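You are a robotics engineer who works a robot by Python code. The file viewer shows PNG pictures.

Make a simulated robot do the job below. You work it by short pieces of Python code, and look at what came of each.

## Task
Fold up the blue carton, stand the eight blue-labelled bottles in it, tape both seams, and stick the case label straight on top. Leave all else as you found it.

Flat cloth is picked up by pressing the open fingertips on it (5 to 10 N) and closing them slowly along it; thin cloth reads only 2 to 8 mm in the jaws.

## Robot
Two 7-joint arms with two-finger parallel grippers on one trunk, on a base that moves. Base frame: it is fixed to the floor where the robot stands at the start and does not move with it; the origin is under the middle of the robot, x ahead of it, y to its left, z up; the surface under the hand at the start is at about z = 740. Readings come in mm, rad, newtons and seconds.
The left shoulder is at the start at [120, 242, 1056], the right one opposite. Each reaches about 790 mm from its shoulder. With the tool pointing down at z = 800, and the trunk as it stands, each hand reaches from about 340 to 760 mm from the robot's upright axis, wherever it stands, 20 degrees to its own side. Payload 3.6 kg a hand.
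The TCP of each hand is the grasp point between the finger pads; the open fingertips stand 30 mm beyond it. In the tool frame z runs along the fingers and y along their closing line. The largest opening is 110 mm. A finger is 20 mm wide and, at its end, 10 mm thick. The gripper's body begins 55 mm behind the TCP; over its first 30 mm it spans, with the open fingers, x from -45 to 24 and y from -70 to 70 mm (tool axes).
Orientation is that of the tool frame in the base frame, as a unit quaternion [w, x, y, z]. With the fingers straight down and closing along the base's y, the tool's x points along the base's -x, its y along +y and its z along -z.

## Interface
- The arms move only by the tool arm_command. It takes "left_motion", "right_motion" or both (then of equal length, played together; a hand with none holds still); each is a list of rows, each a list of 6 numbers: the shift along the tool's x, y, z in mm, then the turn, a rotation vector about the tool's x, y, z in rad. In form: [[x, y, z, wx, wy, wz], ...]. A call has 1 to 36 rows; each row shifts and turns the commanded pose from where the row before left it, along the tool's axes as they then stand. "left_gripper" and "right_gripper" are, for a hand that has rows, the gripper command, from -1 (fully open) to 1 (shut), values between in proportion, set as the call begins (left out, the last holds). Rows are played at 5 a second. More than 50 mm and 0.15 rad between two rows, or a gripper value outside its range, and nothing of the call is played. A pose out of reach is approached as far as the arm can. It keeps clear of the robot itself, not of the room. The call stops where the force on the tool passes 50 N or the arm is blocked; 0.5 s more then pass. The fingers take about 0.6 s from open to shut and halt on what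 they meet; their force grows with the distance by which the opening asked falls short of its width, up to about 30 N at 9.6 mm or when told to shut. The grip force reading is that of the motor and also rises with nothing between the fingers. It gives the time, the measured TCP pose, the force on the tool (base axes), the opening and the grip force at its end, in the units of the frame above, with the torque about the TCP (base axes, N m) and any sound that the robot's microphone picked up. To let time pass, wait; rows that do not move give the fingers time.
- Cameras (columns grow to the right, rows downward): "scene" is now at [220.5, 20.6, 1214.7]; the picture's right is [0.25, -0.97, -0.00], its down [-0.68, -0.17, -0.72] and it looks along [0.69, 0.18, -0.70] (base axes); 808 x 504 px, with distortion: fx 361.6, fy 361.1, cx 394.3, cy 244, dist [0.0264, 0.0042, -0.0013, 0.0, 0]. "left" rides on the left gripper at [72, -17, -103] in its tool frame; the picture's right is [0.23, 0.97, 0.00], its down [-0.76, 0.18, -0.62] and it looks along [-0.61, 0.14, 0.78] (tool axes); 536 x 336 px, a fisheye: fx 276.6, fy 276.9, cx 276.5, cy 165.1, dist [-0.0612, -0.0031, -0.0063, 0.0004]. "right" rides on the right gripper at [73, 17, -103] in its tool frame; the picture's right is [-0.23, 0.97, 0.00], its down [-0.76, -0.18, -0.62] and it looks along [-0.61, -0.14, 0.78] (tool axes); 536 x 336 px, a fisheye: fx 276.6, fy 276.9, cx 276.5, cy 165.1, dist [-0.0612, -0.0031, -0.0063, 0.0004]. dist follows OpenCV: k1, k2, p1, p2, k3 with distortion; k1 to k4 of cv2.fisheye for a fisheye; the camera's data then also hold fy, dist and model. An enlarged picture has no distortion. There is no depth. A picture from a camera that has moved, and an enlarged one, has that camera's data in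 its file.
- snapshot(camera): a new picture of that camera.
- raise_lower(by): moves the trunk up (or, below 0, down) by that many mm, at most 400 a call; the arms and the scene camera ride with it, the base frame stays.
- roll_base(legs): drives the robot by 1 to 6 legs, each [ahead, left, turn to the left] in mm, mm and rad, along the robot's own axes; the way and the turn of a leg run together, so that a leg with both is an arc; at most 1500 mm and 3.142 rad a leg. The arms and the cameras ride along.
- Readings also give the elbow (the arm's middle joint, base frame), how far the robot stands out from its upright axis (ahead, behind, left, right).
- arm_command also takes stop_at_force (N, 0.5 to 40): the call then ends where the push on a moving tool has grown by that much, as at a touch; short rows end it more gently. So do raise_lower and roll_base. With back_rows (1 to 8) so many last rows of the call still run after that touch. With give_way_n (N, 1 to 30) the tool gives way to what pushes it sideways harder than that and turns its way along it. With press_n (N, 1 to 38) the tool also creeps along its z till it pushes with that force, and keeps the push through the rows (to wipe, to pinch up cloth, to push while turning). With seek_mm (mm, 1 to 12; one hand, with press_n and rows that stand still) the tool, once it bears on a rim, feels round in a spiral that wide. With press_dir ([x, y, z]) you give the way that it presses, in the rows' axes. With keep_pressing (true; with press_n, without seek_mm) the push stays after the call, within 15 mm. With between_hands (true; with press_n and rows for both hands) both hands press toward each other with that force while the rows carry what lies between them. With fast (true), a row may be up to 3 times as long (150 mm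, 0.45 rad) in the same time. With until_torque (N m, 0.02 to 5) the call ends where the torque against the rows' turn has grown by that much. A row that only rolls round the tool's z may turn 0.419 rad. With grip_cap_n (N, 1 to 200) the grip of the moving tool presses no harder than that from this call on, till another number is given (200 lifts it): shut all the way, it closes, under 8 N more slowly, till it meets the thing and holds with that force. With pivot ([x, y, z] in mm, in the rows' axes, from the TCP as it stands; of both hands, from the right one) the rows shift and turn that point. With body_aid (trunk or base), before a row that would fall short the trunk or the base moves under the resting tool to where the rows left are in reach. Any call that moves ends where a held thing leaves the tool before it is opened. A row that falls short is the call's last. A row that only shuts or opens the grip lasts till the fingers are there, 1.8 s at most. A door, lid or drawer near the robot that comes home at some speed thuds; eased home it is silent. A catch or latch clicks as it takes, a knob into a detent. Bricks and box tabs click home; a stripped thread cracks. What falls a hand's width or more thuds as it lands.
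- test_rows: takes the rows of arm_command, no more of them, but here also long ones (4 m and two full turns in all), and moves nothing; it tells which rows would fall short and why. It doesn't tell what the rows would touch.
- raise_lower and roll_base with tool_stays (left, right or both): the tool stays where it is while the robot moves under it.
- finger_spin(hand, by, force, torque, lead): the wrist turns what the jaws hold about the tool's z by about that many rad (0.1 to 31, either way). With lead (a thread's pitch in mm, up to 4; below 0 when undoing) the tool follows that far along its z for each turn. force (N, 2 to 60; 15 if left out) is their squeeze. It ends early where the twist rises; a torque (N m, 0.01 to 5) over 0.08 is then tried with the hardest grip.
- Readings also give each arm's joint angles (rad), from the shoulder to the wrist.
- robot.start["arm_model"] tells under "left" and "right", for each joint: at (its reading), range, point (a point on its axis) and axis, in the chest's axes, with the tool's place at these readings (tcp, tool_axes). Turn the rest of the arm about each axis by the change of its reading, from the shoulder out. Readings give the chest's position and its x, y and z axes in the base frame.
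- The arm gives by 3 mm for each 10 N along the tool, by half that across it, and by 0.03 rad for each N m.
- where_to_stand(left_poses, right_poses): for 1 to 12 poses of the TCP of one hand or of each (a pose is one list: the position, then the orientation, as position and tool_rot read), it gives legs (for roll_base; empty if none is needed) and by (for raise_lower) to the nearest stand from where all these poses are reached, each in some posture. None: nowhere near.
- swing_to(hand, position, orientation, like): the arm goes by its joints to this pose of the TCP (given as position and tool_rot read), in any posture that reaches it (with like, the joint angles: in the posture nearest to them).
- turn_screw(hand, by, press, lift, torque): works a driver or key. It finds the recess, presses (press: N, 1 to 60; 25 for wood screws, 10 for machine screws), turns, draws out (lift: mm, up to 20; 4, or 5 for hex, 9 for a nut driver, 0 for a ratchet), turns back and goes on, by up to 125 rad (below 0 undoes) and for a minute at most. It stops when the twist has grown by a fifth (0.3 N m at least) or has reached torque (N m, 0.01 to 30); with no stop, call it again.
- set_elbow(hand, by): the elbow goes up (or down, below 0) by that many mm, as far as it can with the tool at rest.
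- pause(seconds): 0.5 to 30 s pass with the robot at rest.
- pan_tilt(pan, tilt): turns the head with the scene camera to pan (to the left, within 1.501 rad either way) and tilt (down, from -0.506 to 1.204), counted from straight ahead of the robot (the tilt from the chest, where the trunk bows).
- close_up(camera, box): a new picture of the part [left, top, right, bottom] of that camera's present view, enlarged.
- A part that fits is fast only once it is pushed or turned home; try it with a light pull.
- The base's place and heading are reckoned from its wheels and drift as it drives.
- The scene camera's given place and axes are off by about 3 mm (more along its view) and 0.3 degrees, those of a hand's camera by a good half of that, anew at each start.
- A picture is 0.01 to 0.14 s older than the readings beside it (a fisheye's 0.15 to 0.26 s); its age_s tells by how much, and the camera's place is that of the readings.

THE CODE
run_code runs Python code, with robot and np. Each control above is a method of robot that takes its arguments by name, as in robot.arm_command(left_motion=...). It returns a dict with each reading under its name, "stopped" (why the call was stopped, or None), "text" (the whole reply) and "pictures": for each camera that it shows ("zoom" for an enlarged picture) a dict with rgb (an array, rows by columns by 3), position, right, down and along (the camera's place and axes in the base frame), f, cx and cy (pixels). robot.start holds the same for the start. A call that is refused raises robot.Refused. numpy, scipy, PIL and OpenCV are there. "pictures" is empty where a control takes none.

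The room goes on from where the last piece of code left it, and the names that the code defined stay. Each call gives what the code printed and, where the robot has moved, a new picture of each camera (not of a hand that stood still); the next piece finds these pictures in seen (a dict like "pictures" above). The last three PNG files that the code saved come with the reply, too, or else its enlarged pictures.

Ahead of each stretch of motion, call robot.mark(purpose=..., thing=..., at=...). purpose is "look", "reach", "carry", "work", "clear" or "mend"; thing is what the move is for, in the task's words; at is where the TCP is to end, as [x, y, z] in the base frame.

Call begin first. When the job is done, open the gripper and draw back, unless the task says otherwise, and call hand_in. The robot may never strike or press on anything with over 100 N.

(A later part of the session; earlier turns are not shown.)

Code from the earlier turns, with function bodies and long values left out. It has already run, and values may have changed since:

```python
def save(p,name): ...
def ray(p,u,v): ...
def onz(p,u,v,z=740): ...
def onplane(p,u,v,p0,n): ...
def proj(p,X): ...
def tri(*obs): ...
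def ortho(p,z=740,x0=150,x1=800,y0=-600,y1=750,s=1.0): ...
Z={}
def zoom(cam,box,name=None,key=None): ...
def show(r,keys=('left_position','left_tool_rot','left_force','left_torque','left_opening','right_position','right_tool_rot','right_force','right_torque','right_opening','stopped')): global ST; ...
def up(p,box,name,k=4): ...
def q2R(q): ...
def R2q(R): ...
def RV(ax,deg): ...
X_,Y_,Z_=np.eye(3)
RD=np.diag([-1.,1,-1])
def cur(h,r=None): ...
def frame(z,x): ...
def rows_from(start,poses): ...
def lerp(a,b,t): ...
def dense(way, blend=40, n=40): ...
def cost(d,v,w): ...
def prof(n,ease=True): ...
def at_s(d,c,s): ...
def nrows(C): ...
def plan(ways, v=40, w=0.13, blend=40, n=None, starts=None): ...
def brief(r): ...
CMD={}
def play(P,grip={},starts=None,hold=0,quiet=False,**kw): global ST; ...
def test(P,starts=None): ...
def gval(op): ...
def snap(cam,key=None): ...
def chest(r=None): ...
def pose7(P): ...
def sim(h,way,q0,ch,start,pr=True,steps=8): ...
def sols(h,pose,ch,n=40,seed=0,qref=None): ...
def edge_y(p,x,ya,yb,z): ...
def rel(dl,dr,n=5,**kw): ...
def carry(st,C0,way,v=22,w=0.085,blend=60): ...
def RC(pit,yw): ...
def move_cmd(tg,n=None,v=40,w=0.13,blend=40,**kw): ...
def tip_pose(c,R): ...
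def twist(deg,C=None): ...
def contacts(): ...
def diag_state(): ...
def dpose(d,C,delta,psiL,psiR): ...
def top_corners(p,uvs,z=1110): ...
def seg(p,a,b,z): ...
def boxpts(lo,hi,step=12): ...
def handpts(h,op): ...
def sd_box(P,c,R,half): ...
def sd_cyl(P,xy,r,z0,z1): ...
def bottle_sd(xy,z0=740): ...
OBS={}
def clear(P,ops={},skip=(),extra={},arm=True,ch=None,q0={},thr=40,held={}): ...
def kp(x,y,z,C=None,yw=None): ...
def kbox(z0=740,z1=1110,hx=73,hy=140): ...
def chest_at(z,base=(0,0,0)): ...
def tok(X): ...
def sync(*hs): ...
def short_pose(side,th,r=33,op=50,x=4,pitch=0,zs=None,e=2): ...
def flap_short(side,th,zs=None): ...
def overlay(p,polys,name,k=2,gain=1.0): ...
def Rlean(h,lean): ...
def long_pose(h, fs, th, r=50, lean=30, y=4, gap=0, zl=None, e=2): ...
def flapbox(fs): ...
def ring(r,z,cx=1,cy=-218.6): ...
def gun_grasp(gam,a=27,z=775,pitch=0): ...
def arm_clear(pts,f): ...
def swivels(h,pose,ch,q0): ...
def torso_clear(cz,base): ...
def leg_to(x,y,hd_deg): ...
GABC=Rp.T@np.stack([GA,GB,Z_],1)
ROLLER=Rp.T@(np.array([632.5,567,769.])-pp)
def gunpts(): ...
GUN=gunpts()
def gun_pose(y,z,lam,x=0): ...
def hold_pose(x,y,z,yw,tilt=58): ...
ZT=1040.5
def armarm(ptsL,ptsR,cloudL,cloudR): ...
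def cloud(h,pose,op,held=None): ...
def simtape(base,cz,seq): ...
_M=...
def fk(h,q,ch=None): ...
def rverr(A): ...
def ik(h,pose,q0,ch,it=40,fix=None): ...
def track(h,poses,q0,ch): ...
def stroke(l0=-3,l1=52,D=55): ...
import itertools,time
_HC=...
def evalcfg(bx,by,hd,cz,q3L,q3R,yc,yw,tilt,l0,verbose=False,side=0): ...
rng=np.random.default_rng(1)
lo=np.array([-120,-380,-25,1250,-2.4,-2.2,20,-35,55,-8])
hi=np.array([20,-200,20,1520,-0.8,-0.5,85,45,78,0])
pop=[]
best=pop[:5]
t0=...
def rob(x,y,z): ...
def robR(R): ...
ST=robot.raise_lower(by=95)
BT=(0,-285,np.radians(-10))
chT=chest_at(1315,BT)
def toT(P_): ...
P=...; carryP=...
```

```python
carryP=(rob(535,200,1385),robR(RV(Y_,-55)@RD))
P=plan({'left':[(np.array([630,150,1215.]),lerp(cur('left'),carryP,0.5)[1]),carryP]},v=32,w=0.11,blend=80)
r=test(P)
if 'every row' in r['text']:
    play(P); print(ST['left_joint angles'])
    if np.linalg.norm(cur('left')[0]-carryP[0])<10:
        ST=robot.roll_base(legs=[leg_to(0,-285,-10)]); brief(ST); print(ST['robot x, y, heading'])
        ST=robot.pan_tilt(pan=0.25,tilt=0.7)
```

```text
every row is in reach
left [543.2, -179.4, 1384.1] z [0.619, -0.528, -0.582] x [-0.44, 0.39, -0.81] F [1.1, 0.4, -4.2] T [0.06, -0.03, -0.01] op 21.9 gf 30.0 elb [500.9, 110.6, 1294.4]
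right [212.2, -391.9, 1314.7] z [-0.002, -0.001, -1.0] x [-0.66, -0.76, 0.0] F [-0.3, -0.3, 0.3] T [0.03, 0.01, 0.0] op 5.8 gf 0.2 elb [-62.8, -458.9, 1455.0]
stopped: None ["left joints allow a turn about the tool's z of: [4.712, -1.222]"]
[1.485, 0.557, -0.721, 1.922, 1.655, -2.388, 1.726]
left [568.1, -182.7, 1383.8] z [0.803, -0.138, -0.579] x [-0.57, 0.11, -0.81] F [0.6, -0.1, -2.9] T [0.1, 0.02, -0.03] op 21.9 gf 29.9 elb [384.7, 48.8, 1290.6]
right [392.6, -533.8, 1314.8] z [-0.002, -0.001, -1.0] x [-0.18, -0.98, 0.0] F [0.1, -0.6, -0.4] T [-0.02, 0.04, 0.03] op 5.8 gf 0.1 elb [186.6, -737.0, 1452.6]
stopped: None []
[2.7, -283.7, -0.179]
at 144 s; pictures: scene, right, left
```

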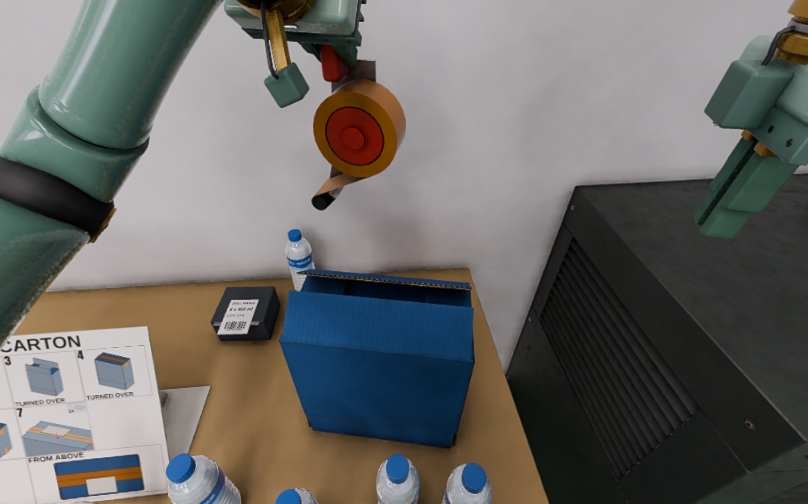

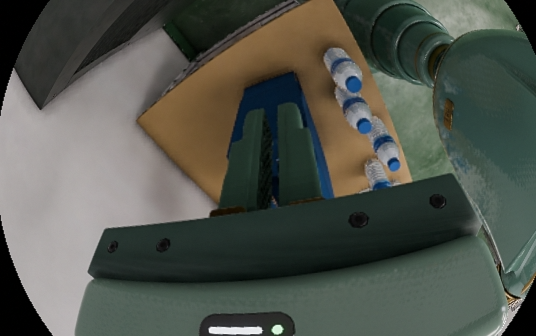

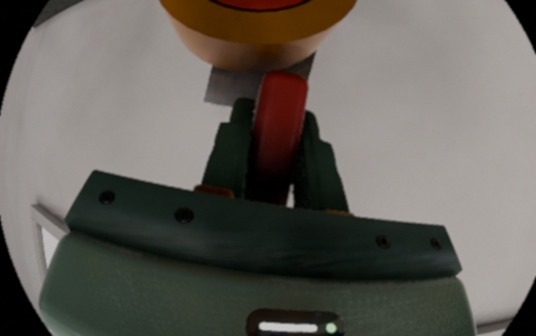

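```python
def gun_polys(pose=None):
    p,R=pose or cur('left'); th=np.linspace(0,2*np.pi,25)
    W=lambda v: p+R@(ROLLER+GABC@np.array(v,float))
    return [[W([11.5*np.cos(t),11.5*np.sin(t),24.5]) for t in th],[W([-106+53.5*np.cos(t),59+53.5*np.sin(t),24]) for t in th],[W([-10.5,24.6,24]),W([-10.5,24.6,-24])],[W([-106+14*np.cos(t),59+14*np.sin(t),30]) for t in th],[W([11.5*np.cos(t),11.5*np.sin(t),-24.5]) for t in th]]
p=zoom('scene',[270,50,450,220],None,'gunH'); overlay(p,gun_polys(),'a.png',k=2)
p=zoom('scene',[265,255,495,455],'b.png','t11')
p=zoom('right',[200,50,340,170],'c.png','t12')
```

```text
at 144 s; pictures: a.png, b.png, c.png
```

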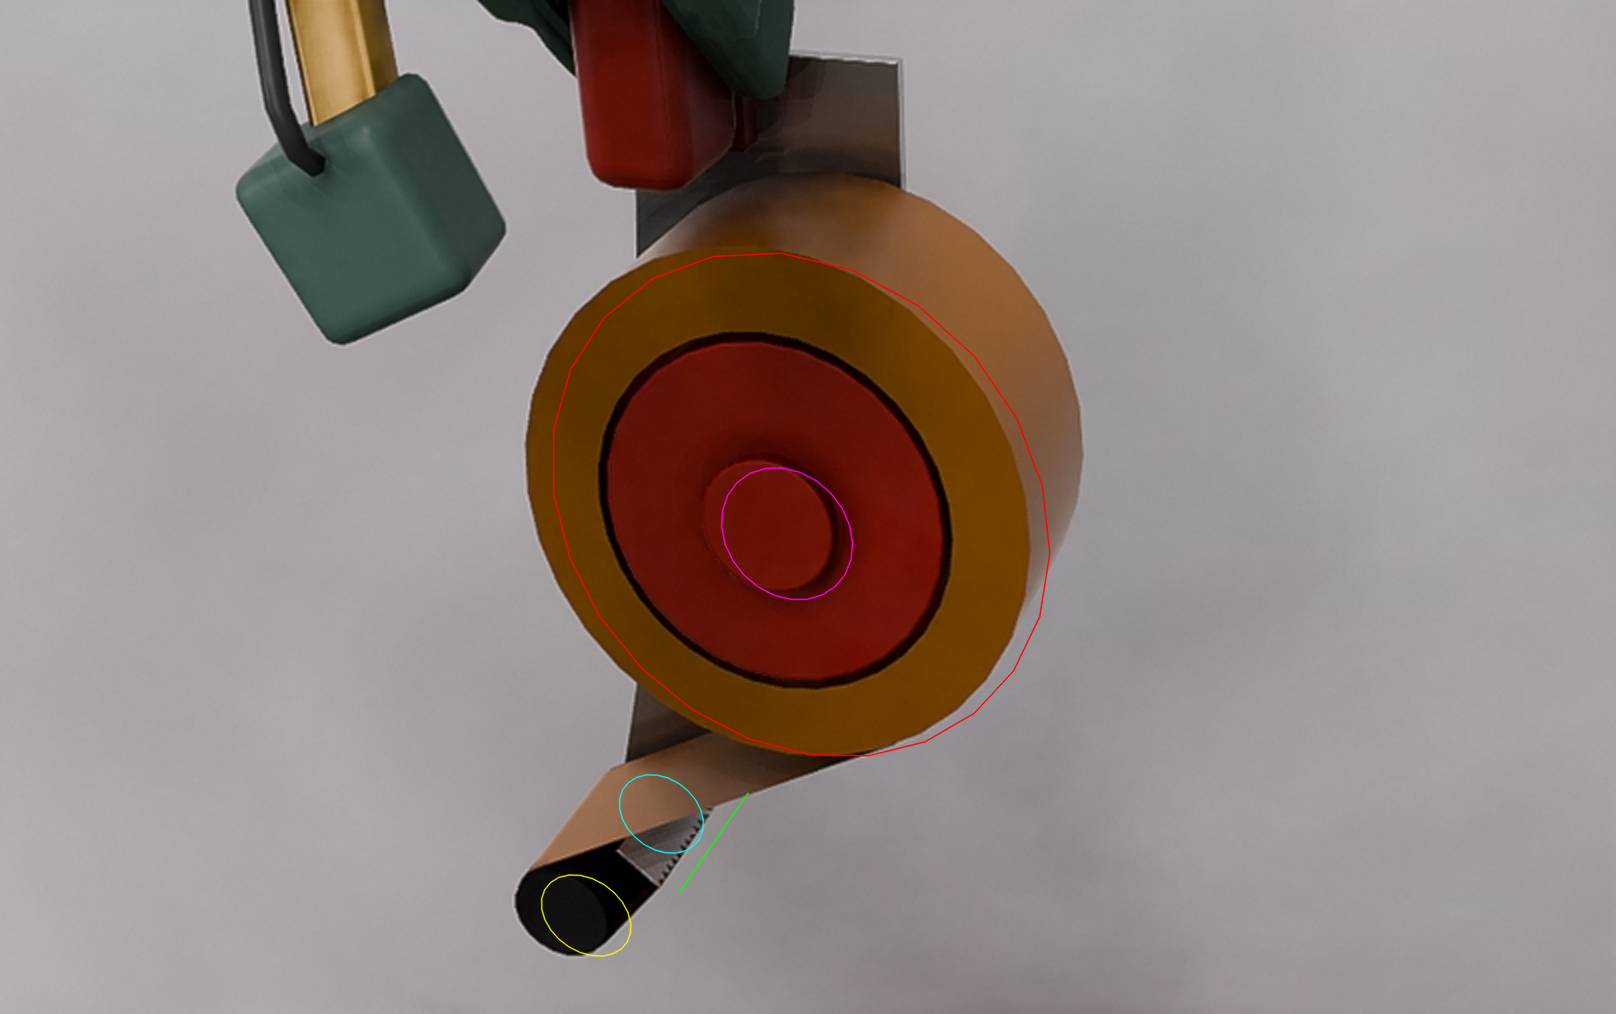

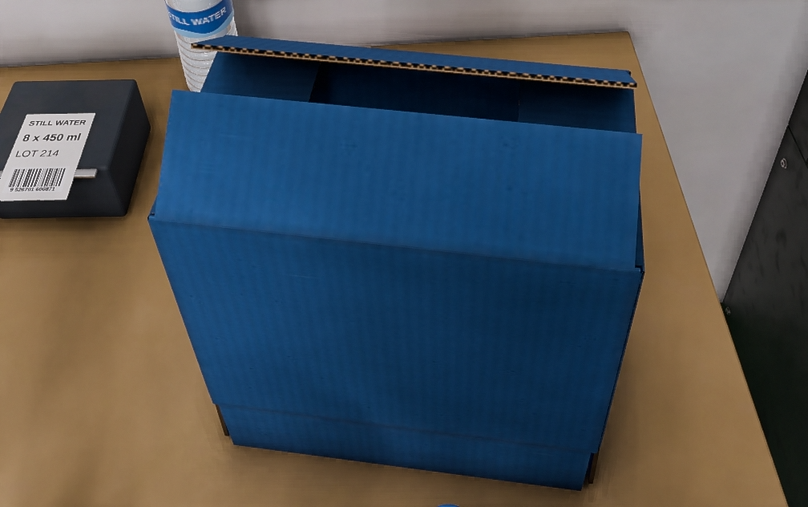

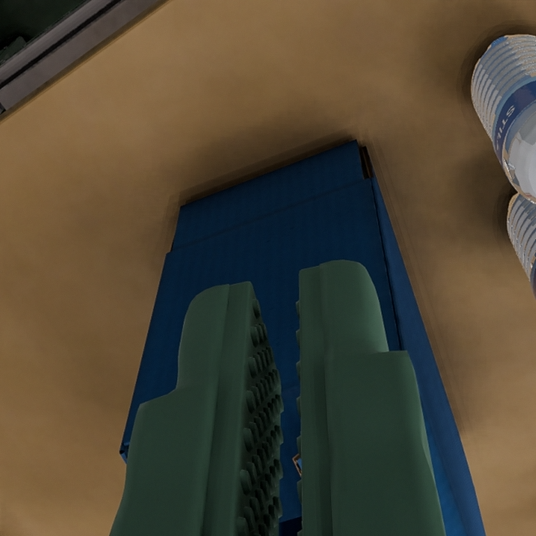

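```python
def finger_polys(h):
    p,R=cur(h); o=ST[h+'_opening']/2; out=[]
    for s in (1,-1):
        out.append([p+R@np.array(v,float) for v in ((10,s*o,0),(10,s*o,30),(-10,s*o,30),(-10,s*o,0))])
        out.append([p+R@np.array(v,float) for v in ((10,s*(o+10),0),(10,s*(o+10),30),(-10,s*(o+10),30),(-10,s*(o+10),0))])
    return out
p=zoom('scene',[300,20,400,100],None,'gunH2'); 
pp_,RR_=cur('left'); W=lambda a,b,c: pp_+RR_@(GABC@np.array([a,b,c],float))
overlay(p,finger_polys('left')+[[W(-40,11,6),W(36,11,6),W(36,-11,6),W(-40,-11,6)]],'a.png',k=1)
p=zoom('scene',[680,130,800,250],None); overlay(p,finger_polys('right'),'b.png',k=1)
p=Z['t11']
print(onz(p,149,216,1039),onz(p,644,268,1039),onz(p,631,71,1039),onz(p,232,444,740),onz(p,583,490,740))
```

```text
[ 419.5  -97.8 1039. ] [ 406.6 -371.6 1039. ] [ 551.8 -377.  1039. ] [ 421.1 -100.4  740. ] [ 407.5 -369.   740. ]
at 144 s; pictures: a.png, b.png
```

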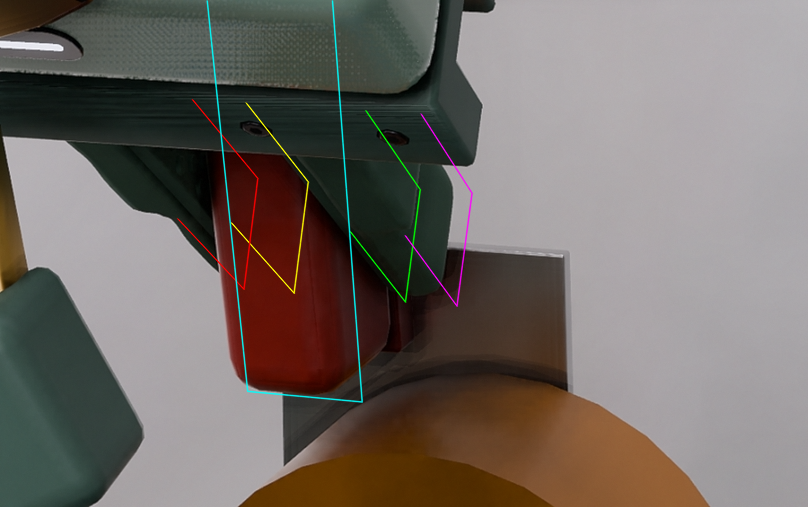

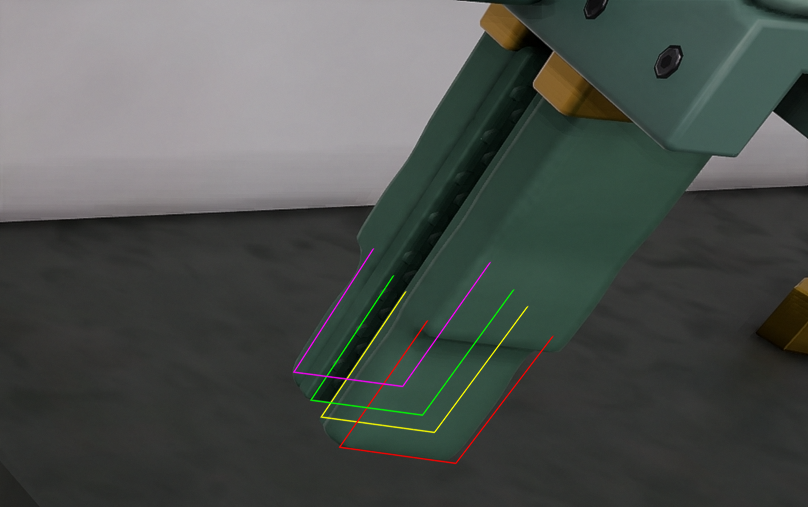

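```python
pp_,RR_=cur('left'); Gw=RR_@GABC
def ingun(p,u,v,c):
    X=onplane(p,u,v,pp_+Gw@[0,0,c],Gw[:,2]); return Gw.T@(X-pp_)
p=Z['gunH']
print('roller',ingun(p,280.3,455.7,-7.6+25),'hub',ingun(p,384,262.3,-7.6+31),'blade f',ingun(p,330,442.5,-7.6+24),'blade b',ingun(p,356.5,403,-7.6-24))
ROLLER=GABC@np.array([ingun(p,280.3,455.7,17.4)[0],ingun(p,280.3,455.7,17.4)[1],-7.6]); GUN=gunpts()
KY=-2.5; KC=np.array([(419.5+551.8)/2,(-97.8-377)/2]); print(KC)
print([tok(v) for v in ([419.5,-97.8,1039],[406.6,-371.6,1039],[551.8,-377,1039])])
H1=hold_pose(0,66,ZT,30,68)
sync()
upH=lambda dz,back=0: (H1[0]+[0,0,dz]-back*np.r_[H1[1][:2,2],0],H1[1])
P=plan({'right':[(np.array([420,-380,1215.]),lerp(cur('right'),H1,0.6)[1]),upH(75,25),upH(56)]},blend=60,v=35)
Q,PT,E,mg,dq=track('right',P['right']+[H1],ST['right_joint angles'],chest()); print(Q[-1].round(2).tolist(),PT[-1][3],E,mg,dq)
clear({'right':P['right'],'left':[cur('left')]*len(P['right'])},ops={'right':110},held={'left':GUN},extra={'carton':kbox(z1=1041),'flaps':kbox(z1=1086,hx=35)},thr=60); test(P);
```

```text
roller [200.6 -36.3  17.4] hub [92.8 25.5 23.4] blade f [189.2 -10.   16.4] blade b [196.  -15.2 -31.6]
[ 485.6 -237.4]
[array([ -72.2,  136.6, 1039. ]), array([ -73.1, -137.5, 1039. ]), array([  72.2, -136.6, 1039. ])]
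[1.26, -0.01, -1.8, 1.68, 0.3, -1.28, 1.92] [ 291.4 -546.6 1192.1] 0.17669800651728595 0.14369389854216985 0.2610109828269236
right q end [1.35, -0.0, -1.72, 1.78, 0.46, -1.36, 1.88] ik err 0.2 rows 15
left q end [1.47, 0.56, -0.72, 1.93, 1.64, -2.38, 1.72] ik err 0.0 rows 15
hand-hand 96 at 14
   ('right', 'fing', 'flaps') (10.5, 14)
   ('right', 'body', 'flaps') (29.4, 14)
   ('right', 'cam', 'carton') (49.8, 14)
   ('right', 'fing', 'carton') (55.5, 14)
every row is in reach
at 144 s; pictures: scene
```

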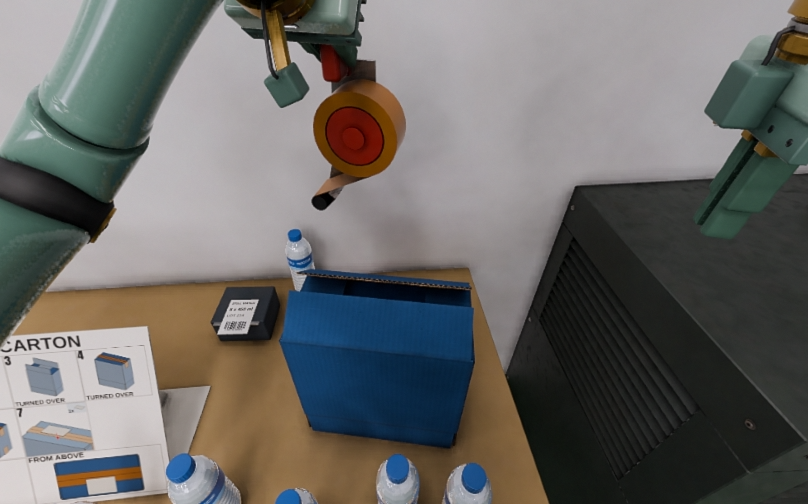

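```python
robot.mark(purpose='reach', thing='long bottom flaps of the blue carton', at=H1[0].tolist())
play(P,grip={'right':-1},quiet=True)
ST=robot.set_elbow(hand='right',by=-110); brief(ST); print(ST['right_joint angles'],upH(56)[0])
p=zoom('scene',[265,235,495,395],'a.png','t13')
```

```text
left [568.5, -183.1, 1383.5] z [0.803, -0.14, -0.579] x [-0.57, 0.11, -0.82] F [-0.3, -0.1, -3.8] T [0.08, 0.03, 0.0] op 21.9 gf 30.0 elb [384.7, 48.8, 1290.6]
right [466.8, -181.2, 1118.2] z [0.821, 0.43, -0.376] x [-0.33, -0.18, -0.93] F [0.5, -1.3, 0.4] T [-0.07, -0.02, 0.0] op 109.8 gf 0.0 elb [241.1, -531.3, 1109.2]
stopped: None []
[0.888, -0.033, -1.302, 1.773, 0.314, -1.361, 1.319] [ 467.2 -182.6 1117. ]
at 149 s; pictures: scene, right, a.png
```

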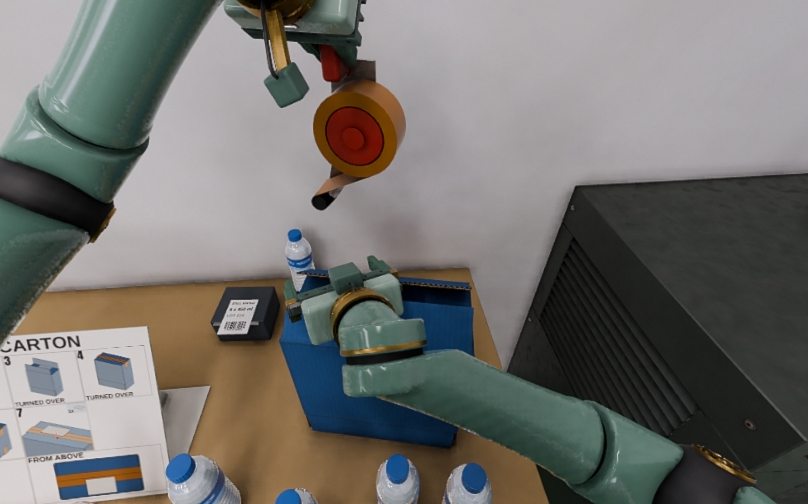

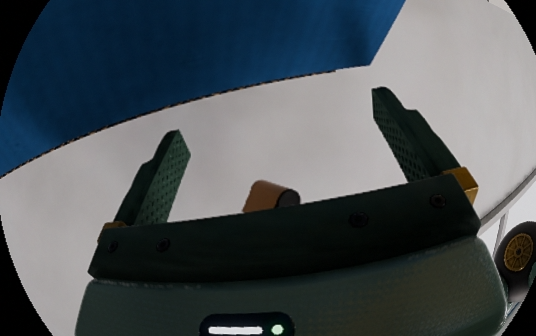

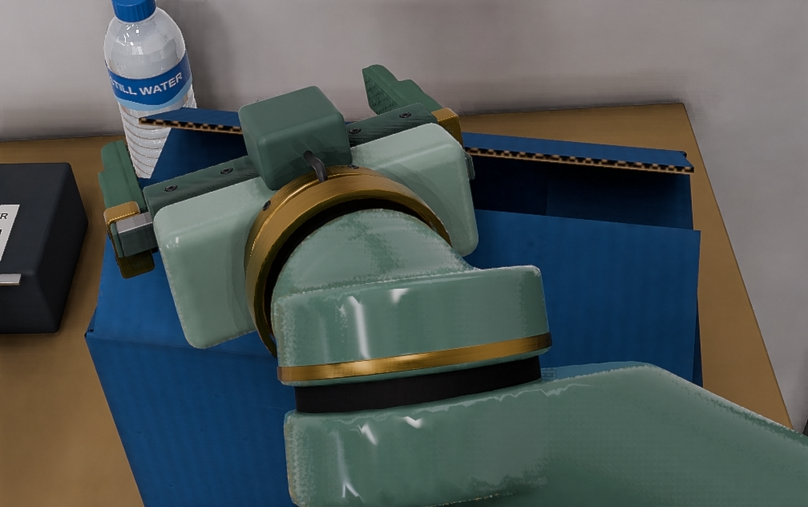

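```python
pr_=snap('right'); X,res=tri((pr_,289,199),(Z['gunH'],280.3,455.7)); print(Gw.T@(X-pp_),res)
clear({'right':[upH(30),upH(15),H1]},ops={'right':110},extra={'carton':kbox(z1=1040.5)},thr=60)
robot.mark(purpose='work', thing='long bottom flaps of the blue carton', at=H1[0].tolist())
sync('right')
move_cmd({'right':[upH(8)]},n=10,hold=3)
p=zoom('scene',[265,255,495,415],'a.png','t13')
```

```text
[201.  -34.5  15.4] [2.5, 2.5]
right q end [0.83, -0.0, -1.38, 1.68, 0.15, -1.21, 1.37] ik err 0.0 rows 3
   ('right', 'fing', 'carton') (0.0, 2)
   ('right', 'body', 'carton') (18.9, 2)
   ('right', 'cam', 'carton') (32.7, 2)
   ('right', 'wrist', 'carton') (44.4, 2)
left [568.2, -184.6, 1384.6] z [0.804, -0.139, -0.578] x [-0.57, 0.11, -0.82] F [-1.0, 0.5, -3.5] T [0.15, 0.02, -0.05] op 21.9 gf 30.0 elb [384.7, 48.8, 1290.6]
right [465.8, -183.7, 1071.5] z [0.823, 0.433, -0.367] x [-0.33, -0.17, -0.93] F [-2.1, 0.9, 8.8] T [0.14, -0.14, 0.08] op 109.9 gf 0.1 elb [224.6, -539.7, 1094.6]
stopped: None ["right joints allow a turn about the tool's z of: [1.047, -5.76]"]
at 152 s; pictures: scene, right, a.png
```

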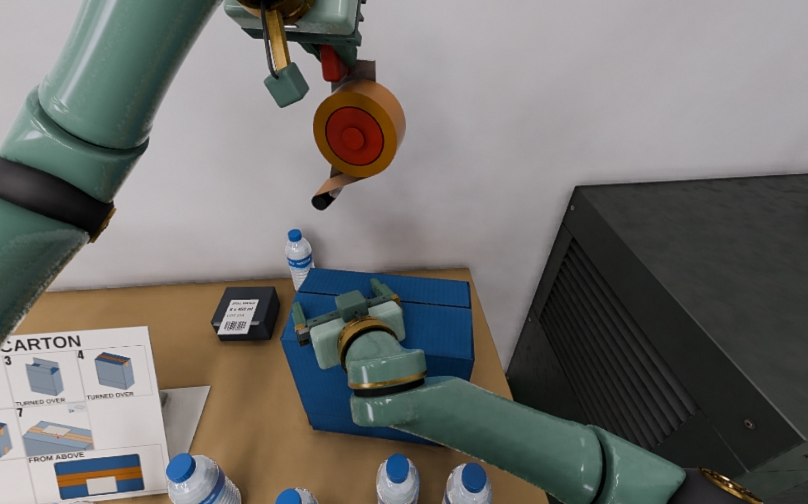

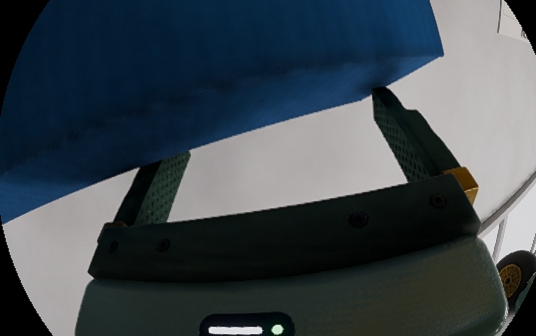

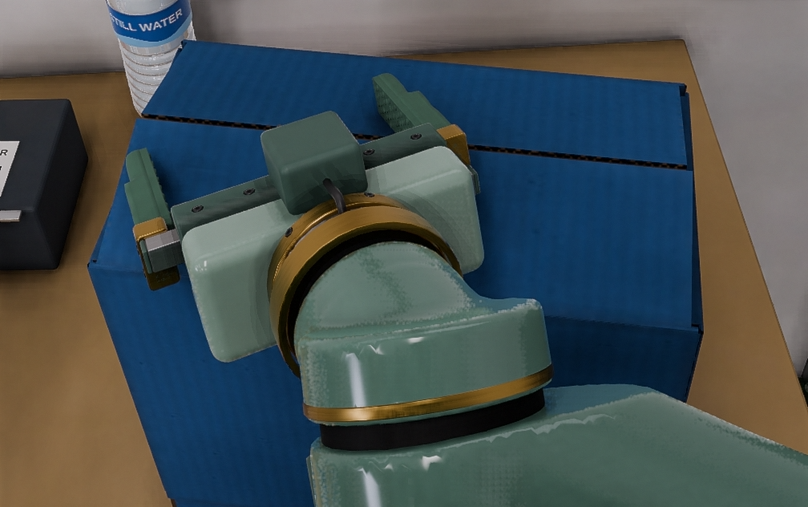

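```python
move_cmd({'right':[upH(-9)]},n=5,hold=3)
p=zoom('scene',[265,255,495,415],'a.png','t14')
print(H1[0])
```

```text
left [567.8, -184.8, 1384.7] z [0.804, -0.139, -0.578] x [-0.57, 0.11, -0.82] F [1.0, 0.0, -4.4] T [0.1, 0.05, -0.03] op 21.9 gf 30.1 elb [384.7, 48.8, 1290.6]
right [465.4, -182.7, 1058.0] z [0.827, 0.435, -0.356] x [-0.32, -0.16, -0.93] F [0.3, -0.5, 16.1] T [0.15, -0.34, -0.01] op 109.8 gf 0.1 elb [222.5, -536.1, 1086.7]
stopped: None ["right joints allow a turn about the tool's z of: [1.047, -5.76]"]
[ 467.2 -182.6 1061. ]
at 153 s; pictures: scene, right, a.png
```

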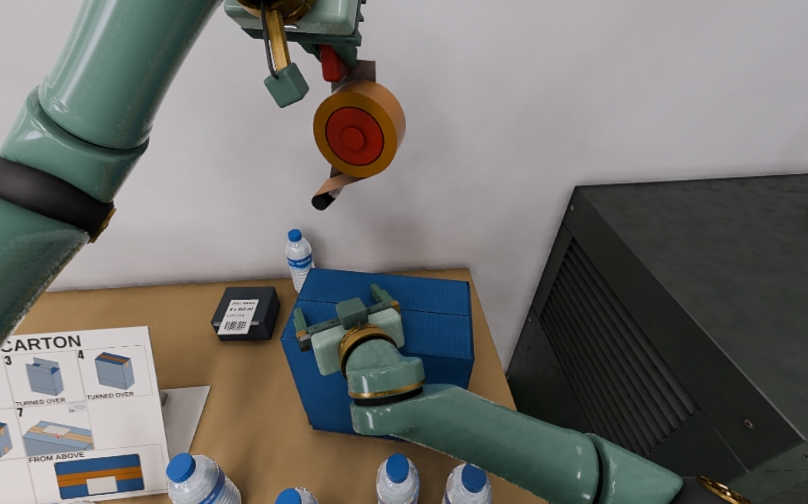

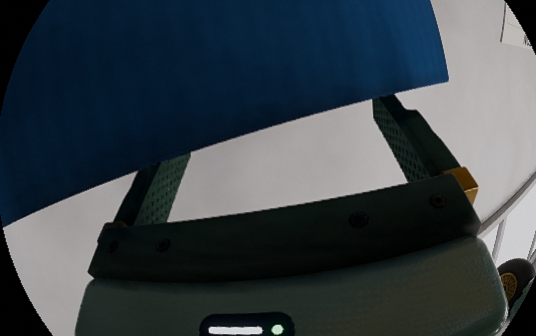

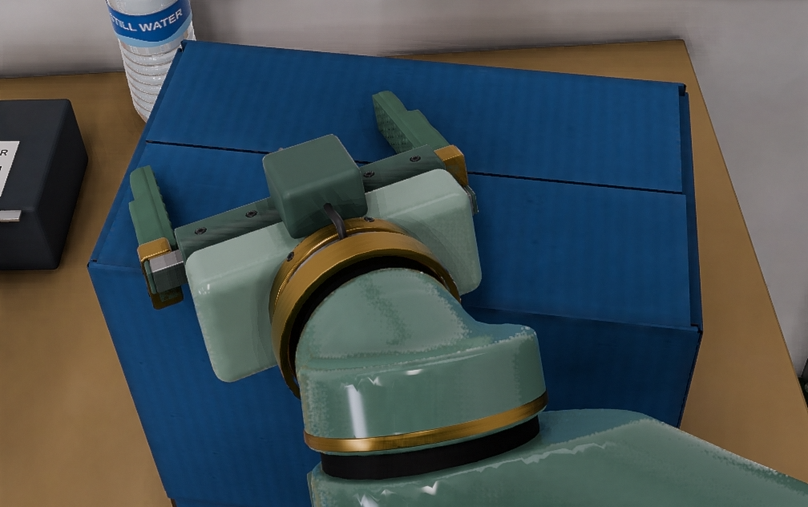

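```python
p=Z['t14']
a_=onz(p,148,142,1040.5); b_=onz(p,683,193,1040.5); print(a_,b_,tok(a_),tok(b_))
print([tok(onz(p,*uv,1039)) for uv in ((89,264),(703,330),(687,85),(183,41))])
YW=138.5+11.5
def stroke(l0=-5,l1=52,D=58):
    k=[(-YW,ZT-D,l0),(-YW,ZT-25,l0),(-YW,ZT,l0),(-139,ZT+11.5,l0),(-100,ZT+11.5,0)]+[(y,ZT+11.5,l) for y,l in zip(np.linspace(-70,139,9),np.linspace(0,l1-4,9))]+[(YW,ZT,l1),(YW,ZT-30,l1),(YW,ZT-62,l1),(YW,ZT-62,l1-10),(YW,ZT-62,l1-22)]
    return [gun_pose(*v) for v in k]
sync('left')
P=plan({'left':[gun_pose(-120,1170,-3,x=25),gun_pose(-175,1110,-5),gun_pose(-172,ZT-58,-5)]},blend=40,v=32)
Q,PT,E,mg,dq=track('left',P['left']+stroke(),ST['left_joint angles'],chest()); n=len(P['left'])
qR=ST['right_joint angles']; pR=fk('right',qR)[2]; cr=cloud('right',cur('right'),110)
allp=P['left']+stroke()
for i in list(range(0,n,2))+list(range(n,n+5)): print(i,Q[i].round(1).tolist(),PT[i][3],armarm(PT[i],pR,cloud('left',allp[i],22,GUN),cr))
clear(P,held={'left':GUN},extra={'carton':kbox(z1=1040.5,hy=138.5)},thr=60)
test({'left':P['left'][::2]+stroke()[:5]}); test({'left':P['left'][::2]+stroke()});
```

```text
[ 493.4 -105.8 1040.5] [ 480.5 -369.1 1040.5] [   2.   131.8 1040.5] [   0.6 -131.8 1040.5]
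[array([ -69.9,  136.3, 1039. ]), array([ -71.9, -137.7, 1039. ]), array([  74.3, -136.9, 1039. ]), array([  76. ,  136.3, 1039. ])]
0 [1.5, 0.5, -0.8, 1.9, 1.6, -2.4, 1.8] [ 385.5   36.7 1295.5] [220, 202, 210, 131]
2 [1.6, 0.4, -0.9, 1.9, 1.7, -2.5, 2.0] [ 394.3    0.1 1315.1] [209, 194, 188, 98]
4 [1.7, 0.3, -1.0, 1.8, 1.7, -2.6, 2.2] [ 397.4  -46.4 1339.4] [197, 188, 164, 83]
6 [1.8, 0.1, -1.2, 1.7, 1.8, -2.6, 2.3] [ 391.1  -98.6 1361.7] [184, 182, 150, 83]
8 [1.8, -0.1, -1.2, 1.6, 1.7, -2.6, 2.4] [ 378.3 -149.3 1365.1] [164, 161, 147, 99]
10 [1.7, -0.2, -1.3, 1.5, 1.7, -2.6, 2.5] [ 367.9 -183.6 1343. ] [135, 131, 144, 117]
12 [1.6, -0.2, -1.4, 1.5, 1.5, -2.5, 2.5] [ 367.9 -187.3 1305. ] [102, 100, 109, 119]
14 [1.5, -0.2, -1.5, 1.5, 1.4, -2.4, 2.5] [ 367.4 -182.7 1272.6] [71, 69, 66, 129]
16 [1.5, -0.1, -1.5, 1.6, 1.4, -2.4, 2.5] [ 374.8 -161.4 1262.6] [65, 62, 49, 108]
17 [1.5, -0.1, -1.4, 1.6, 1.5, -2.5, 2.5] [ 376.5 -163.5 1280.3] [86, 84, 76, 105]
18 [1.6, -0.1, -1.4, 1.6, 1.6, -2.6, 2.5] [ 377.1 -165.2 1295.5] [102, 100, 96, 97]
19 [1.6, -0.1, -1.4, 1.7, 1.6, -2.6, 2.6] [ 381.  -155.5 1304.5] [115, 112, 102, 85]
20 [1.6, 0.1, -1.4, 1.9, 1.7, -2.6, 2.7] [ 395.5  -94.9 1299.2] [127, 124, 93, 50]
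left q end [1.47, -0.16, -1.5, 1.54, 1.35, -2.39, 2.48] ik err 0.0 rows 16
   ('left', 'held', 'carton') (22.0, 15)
every row is in reach
every row is in reach
at 153 s; pictures: scene
```

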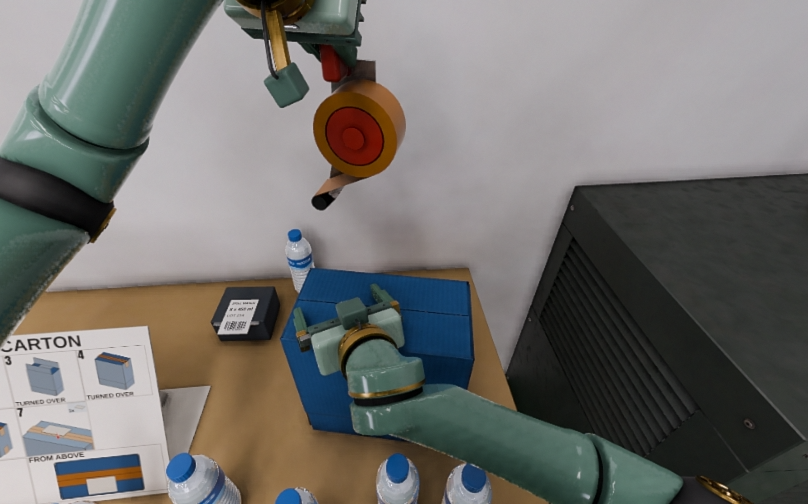

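```python
KC=KC+[1.5,0]
move_cmd({'right':[upH(-12)]},n=2,quiet=True)
robot.mark(purpose='carry', thing='tape gun', at=gun_pose(-165,ZT-58,-7)[0].tolist())
P=plan({'left':[gun_pose(-120,1170,-3,x=25),gun_pose(-175,1110,-6),gun_pose(-170,ZT-5,-7)]},blend=40,v=32)
play(P); print(CMD['left'][0],ST['left_joint angles'])
p=zoom('scene',[380,150,600,400],None,'gunH3'); overlay(p,gun_polys(),'a.png',k=2)
```

```text
left [474.0, -465.7, 1231.0] z [0.823, 0.033, -0.568] x [-0.57, 0.12, -0.81] F [0.1, -0.1, -3.8] T [0.01, 0.04, -0.02] op 21.9 gf 30.2 elb [368.8, -186.1, 1325.5]
right [465.8, -183.5, 1057.9] z [0.831, 0.435, -0.346] x [-0.31, -0.16, -0.94] F [0.0, -0.5, 21.9] T [0.16, -0.47, -0.02] op 109.8 gf 0.2 elb [218.9, -539.7, 1086.9]
stopped: None ["left joints allow a turn about the tool's z of: [5.411, -0.524]"]
[ 469.5 -467.3 1230.2] [1.658, -0.178, -1.513, 1.491, 1.525, -2.368, 2.45]
at 158 s; pictures: scene, left, a.png
```

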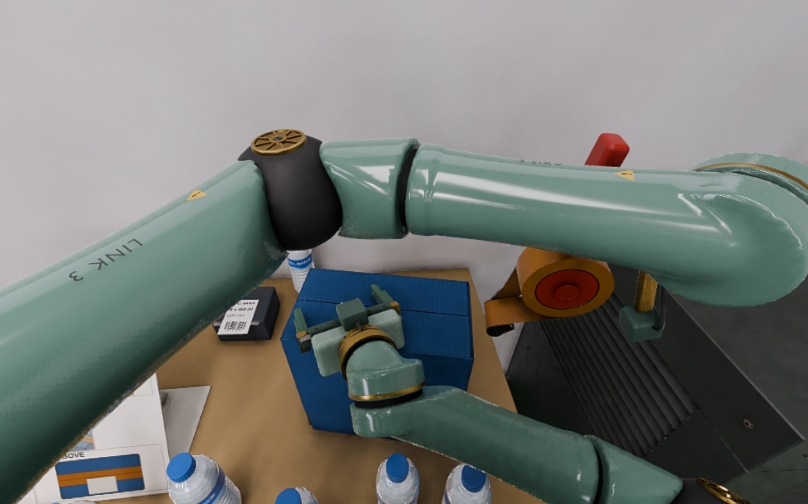

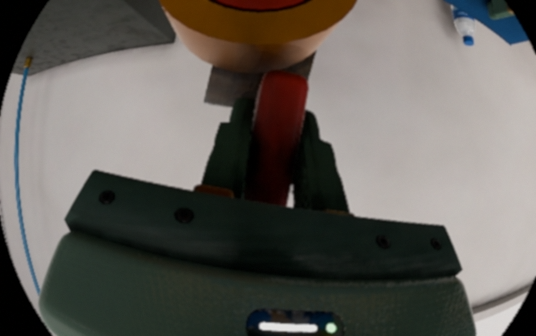

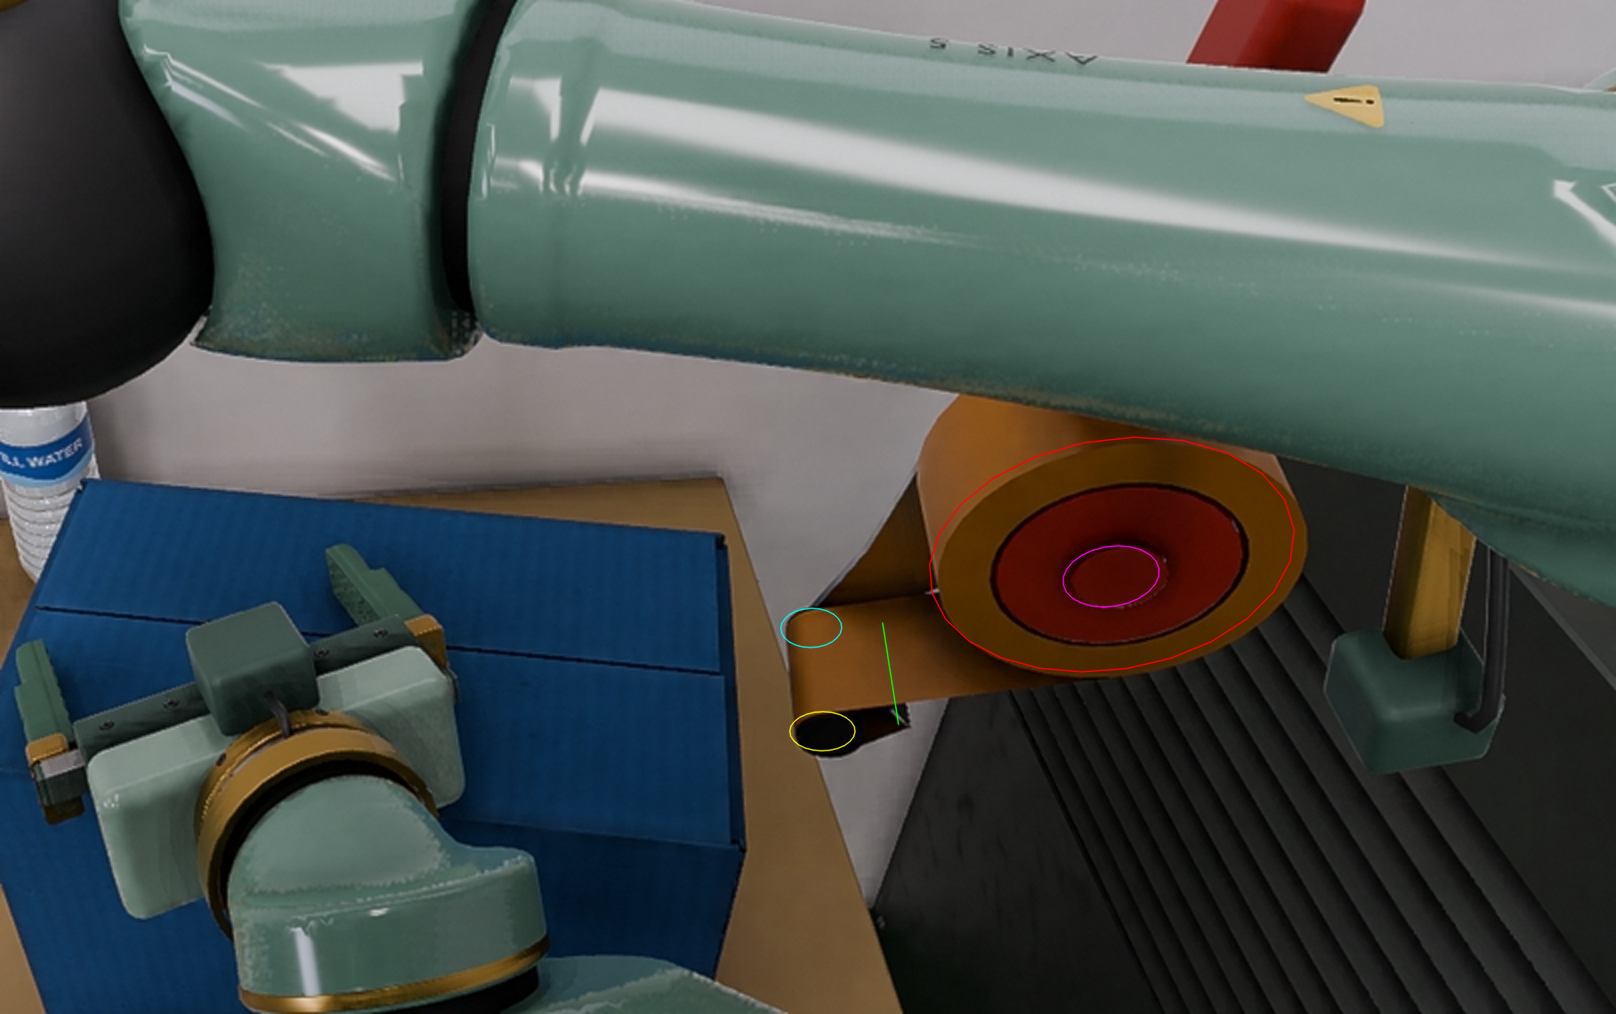

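```python
def intool(p,pose):
    q=dict(p); pp,R=pose; q['position']=R.T@(p['position']-pp)
    for k in ('right','down','along'): q[k]=R.T@p[k]
    return q
A_=intool(Z['gunH'],(pp_,RR_)); B_=intool(Z['gunH3'],cur('left'))
X,res=tri((A_,280.3,455.7),(B_,414,367.7)); print('roller front',GABC.T@X,res)
Xh,res=tri((A_,384,262.3),(B_,560,289.5)); print('hub',GABC.T@Xh,res)
Xb,res=tri((A_,330,442.5),(B_,454.5,363)); print('blade front',GABC.T@Xb,res)
```

```text
roller front [198.5 -34.8  20.3] [0.0, 0.0]
hub [93.2 25.3 23.7] [0.5, 0.5]
blade front [187.4  -8.8  18.8] [0.1, 0.1]
at 158 s; pictures: none, as the robot has not moved
```

```python
ROLLER=GABC@np.array([198.7,-35,-5.5]); GUN=gunpts()
def roller_now():
    p,R=cur('left'); X=tok(p+R@ROLLER); a=RV(Z_,-KY)@R@GABC[:,0]; lam=np.degrees(np.arctan2(-a[1],-a[2]))
    print('roller',X,'lam %.1f'%lam,'tiltx %.1f'%np.degrees(a[0]),'F',RV(Z_,-KY)@(np.array(ST['left_force'])+[0,0,4.2])); return X,lam
sync('left')
move_cmd({'left':[gun_pose(-163,ZT-58,-7)]},v=18,quiet=True); roller_now(); print(ST['stopped'],ST['left_force'],ST['right_force'])
robot.mark(purpose='work', thing='tape on the bottom seam', at=gun_pose(150,ZT-60,50)[0].tolist())
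sync('left')
move_cmd({'left':[gun_pose(-YW+7,ZT-58,-7)]},n=6,hold=3); roller_now()
zoom('scene',[400,240,620,420],'a.png');
```

```text
roller [  -3.1 -166.   982.9] lam -7.0 tiltx -0.0 F [0.2 0.4 0.5]
None [0.2, 0.4, -3.7] [-0.1, 0.5, 21.4]
left [473.8, -439.3, 1174.3] z [0.822, 0.013, -0.57] x [-0.57, 0.1, -0.82] F [-0.7, -4.5, -3.8] T [-0.86, 0.12, -0.06] op 21.9 gf 29.5 elb [381.3, -156.6, 1294.2]
right [465.6, -184.0, 1057.8] z [0.831, 0.435, -0.346] x [-0.31, -0.16, -0.94] F [0.6, 0.7, 20.8] T [0.21, -0.51, -0.01] op 109.8 gf 0.1 elb [218.0, -539.1, 1086.8]
stopped: None ["left joints allow a turn about the tool's z of: [5.411, -0.698]", 'heard: rip']
roller [   0.9 -149.5  979.6] lam -5.2 tiltx -0.0 F [-0.5 -4.5  0.4]
at 161 s; pictures: scene, left, a.png
```

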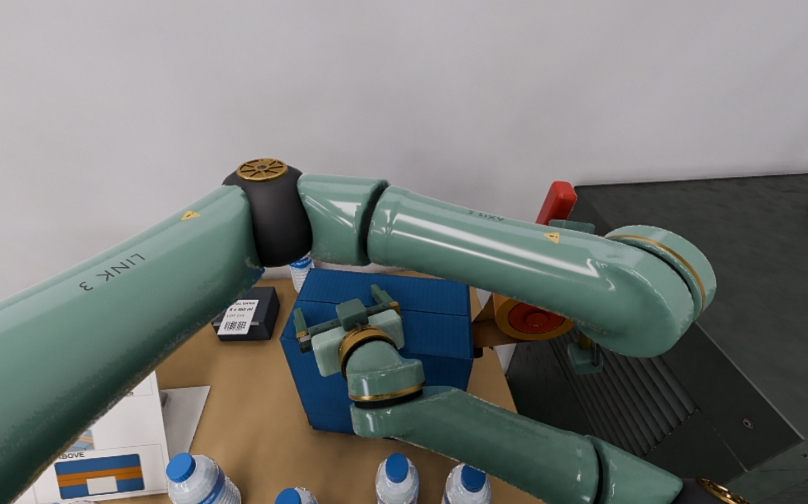

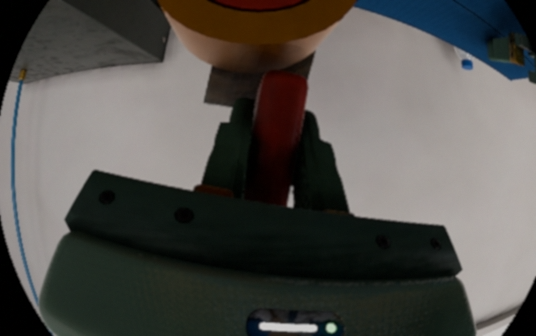

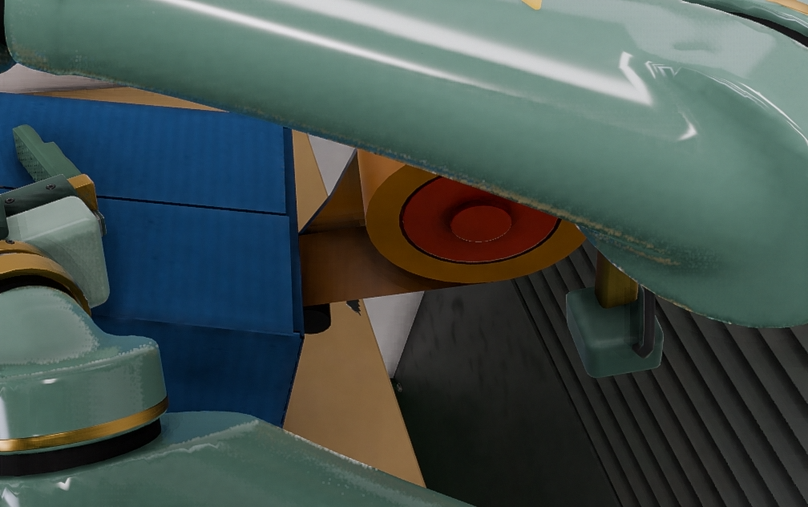

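```python
zoom('scene',[455,320,515,370],'a.png')
move_cmd({'left':[gun_pose(-YW+7.5,ZT-8,-7)]},n=8,hold=3); roller_now()
zoom('scene',[440,280,540,370],'b.png');
```

```text
left [473.8, -440.0, 1224.4] z [0.822, 0.013, -0.57] x [-0.57, 0.1, -0.82] F [-0.3, -3.6, -4.5] T [-0.81, 0.1, -0.04] op 22.0 gf 30.4 elb [379.0, -154.8, 1317.1]
right [465.5, -184.0, 1057.9] z [0.831, 0.435, -0.346] x [-0.31, -0.16, -0.94] F [-0.3, 0.4, 21.5] T [0.17, -0.54, 0.01] op 109.8 gf 0.0 elb [218.8, -537.9, 1087.6]
stopped: None ["left joints allow a turn about the tool's z of: [5.411, -0.698]", 'heard: rip']
roller [   1.  -150.2 1029.7] lam -5.2 tiltx -0.0 F [-0.1 -3.6 -0.3]
at 164 s; pictures: scene, left, a.png, b.png
```

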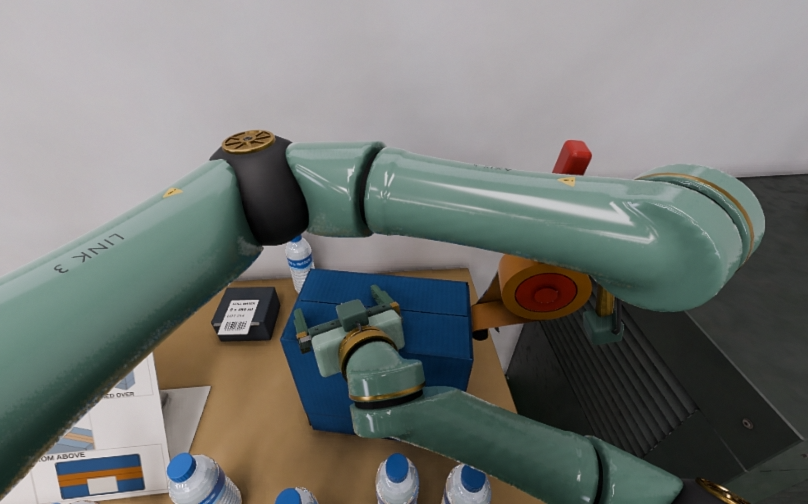

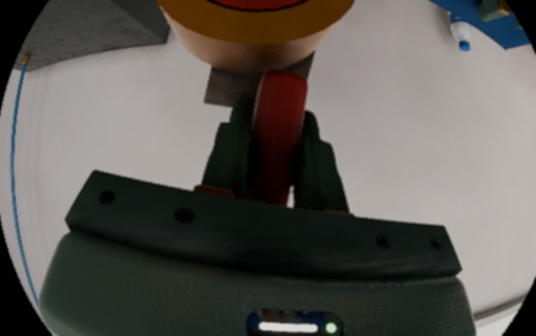

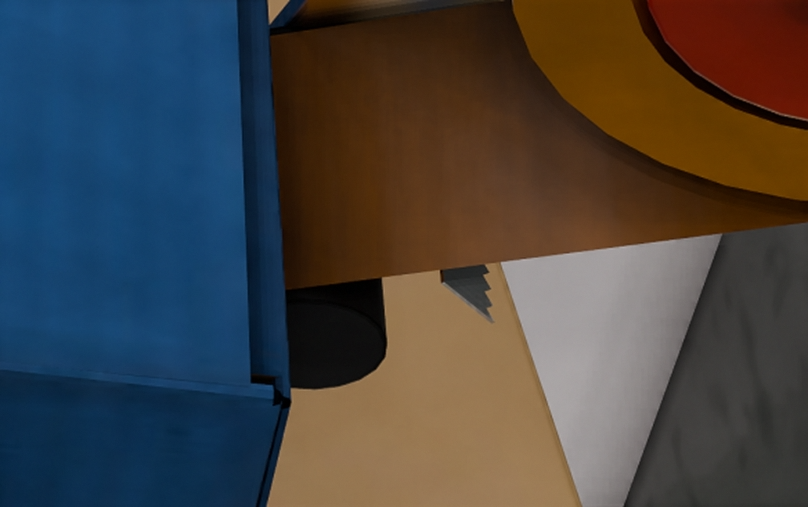

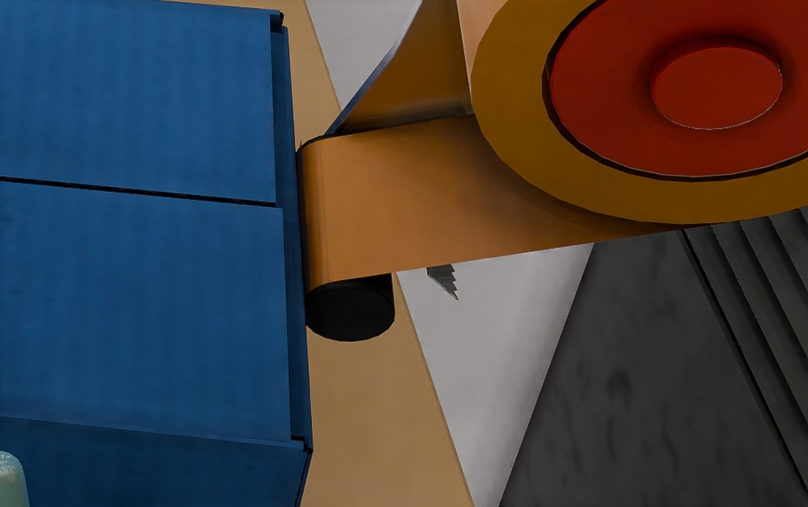

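```python
P={'left':[gun_pose(y,z,l,x=1) for y,z,l in ((-142,1037,-7),(-141,1041.5,-7),(-139,1045,-7),(-135.5,1047,-6.5),(-130,1047.5,-6),(-122,1047.5,-5.5),(-112,1047.5,-5),(-103,1047.5,-4.5),(-98,1047.5,-4))]}
play(P,starts={'left':CMD['left']},hold=3); roller_now()
zoom('scene',[390,255,530,375],'a.png');
```

```text
left [474.4, -386.1, 1248.5] z [0.834, -0.028, -0.55] x [-0.55, 0.03, -0.83] F [1.1, -8.3, 8.4] T [-1.51, -0.38, -0.15] op 25.8 gf 29.4 elb [395.1, -102.6, 1332.1]
right [464.0, -184.5, 1056.8] z [0.83, 0.436, -0.348] x [-0.31, -0.16, -0.94] F [-0.4, -0.3, 20.2] T [0.18, -0.54, -0.02] op 109.8 gf 0.1 elb [218.8, -537.9, 1087.6]
stopped: None ["left joints allow a turn about the tool's z of: [5.585, -0.349]", 'heard: rip']
roller [   4.2 -110.6 1050.6] lam -1.0 tiltx 1.4 F [ 1.5 -8.2 12.6]
at 166 s; pictures: scene, left, a.png
```

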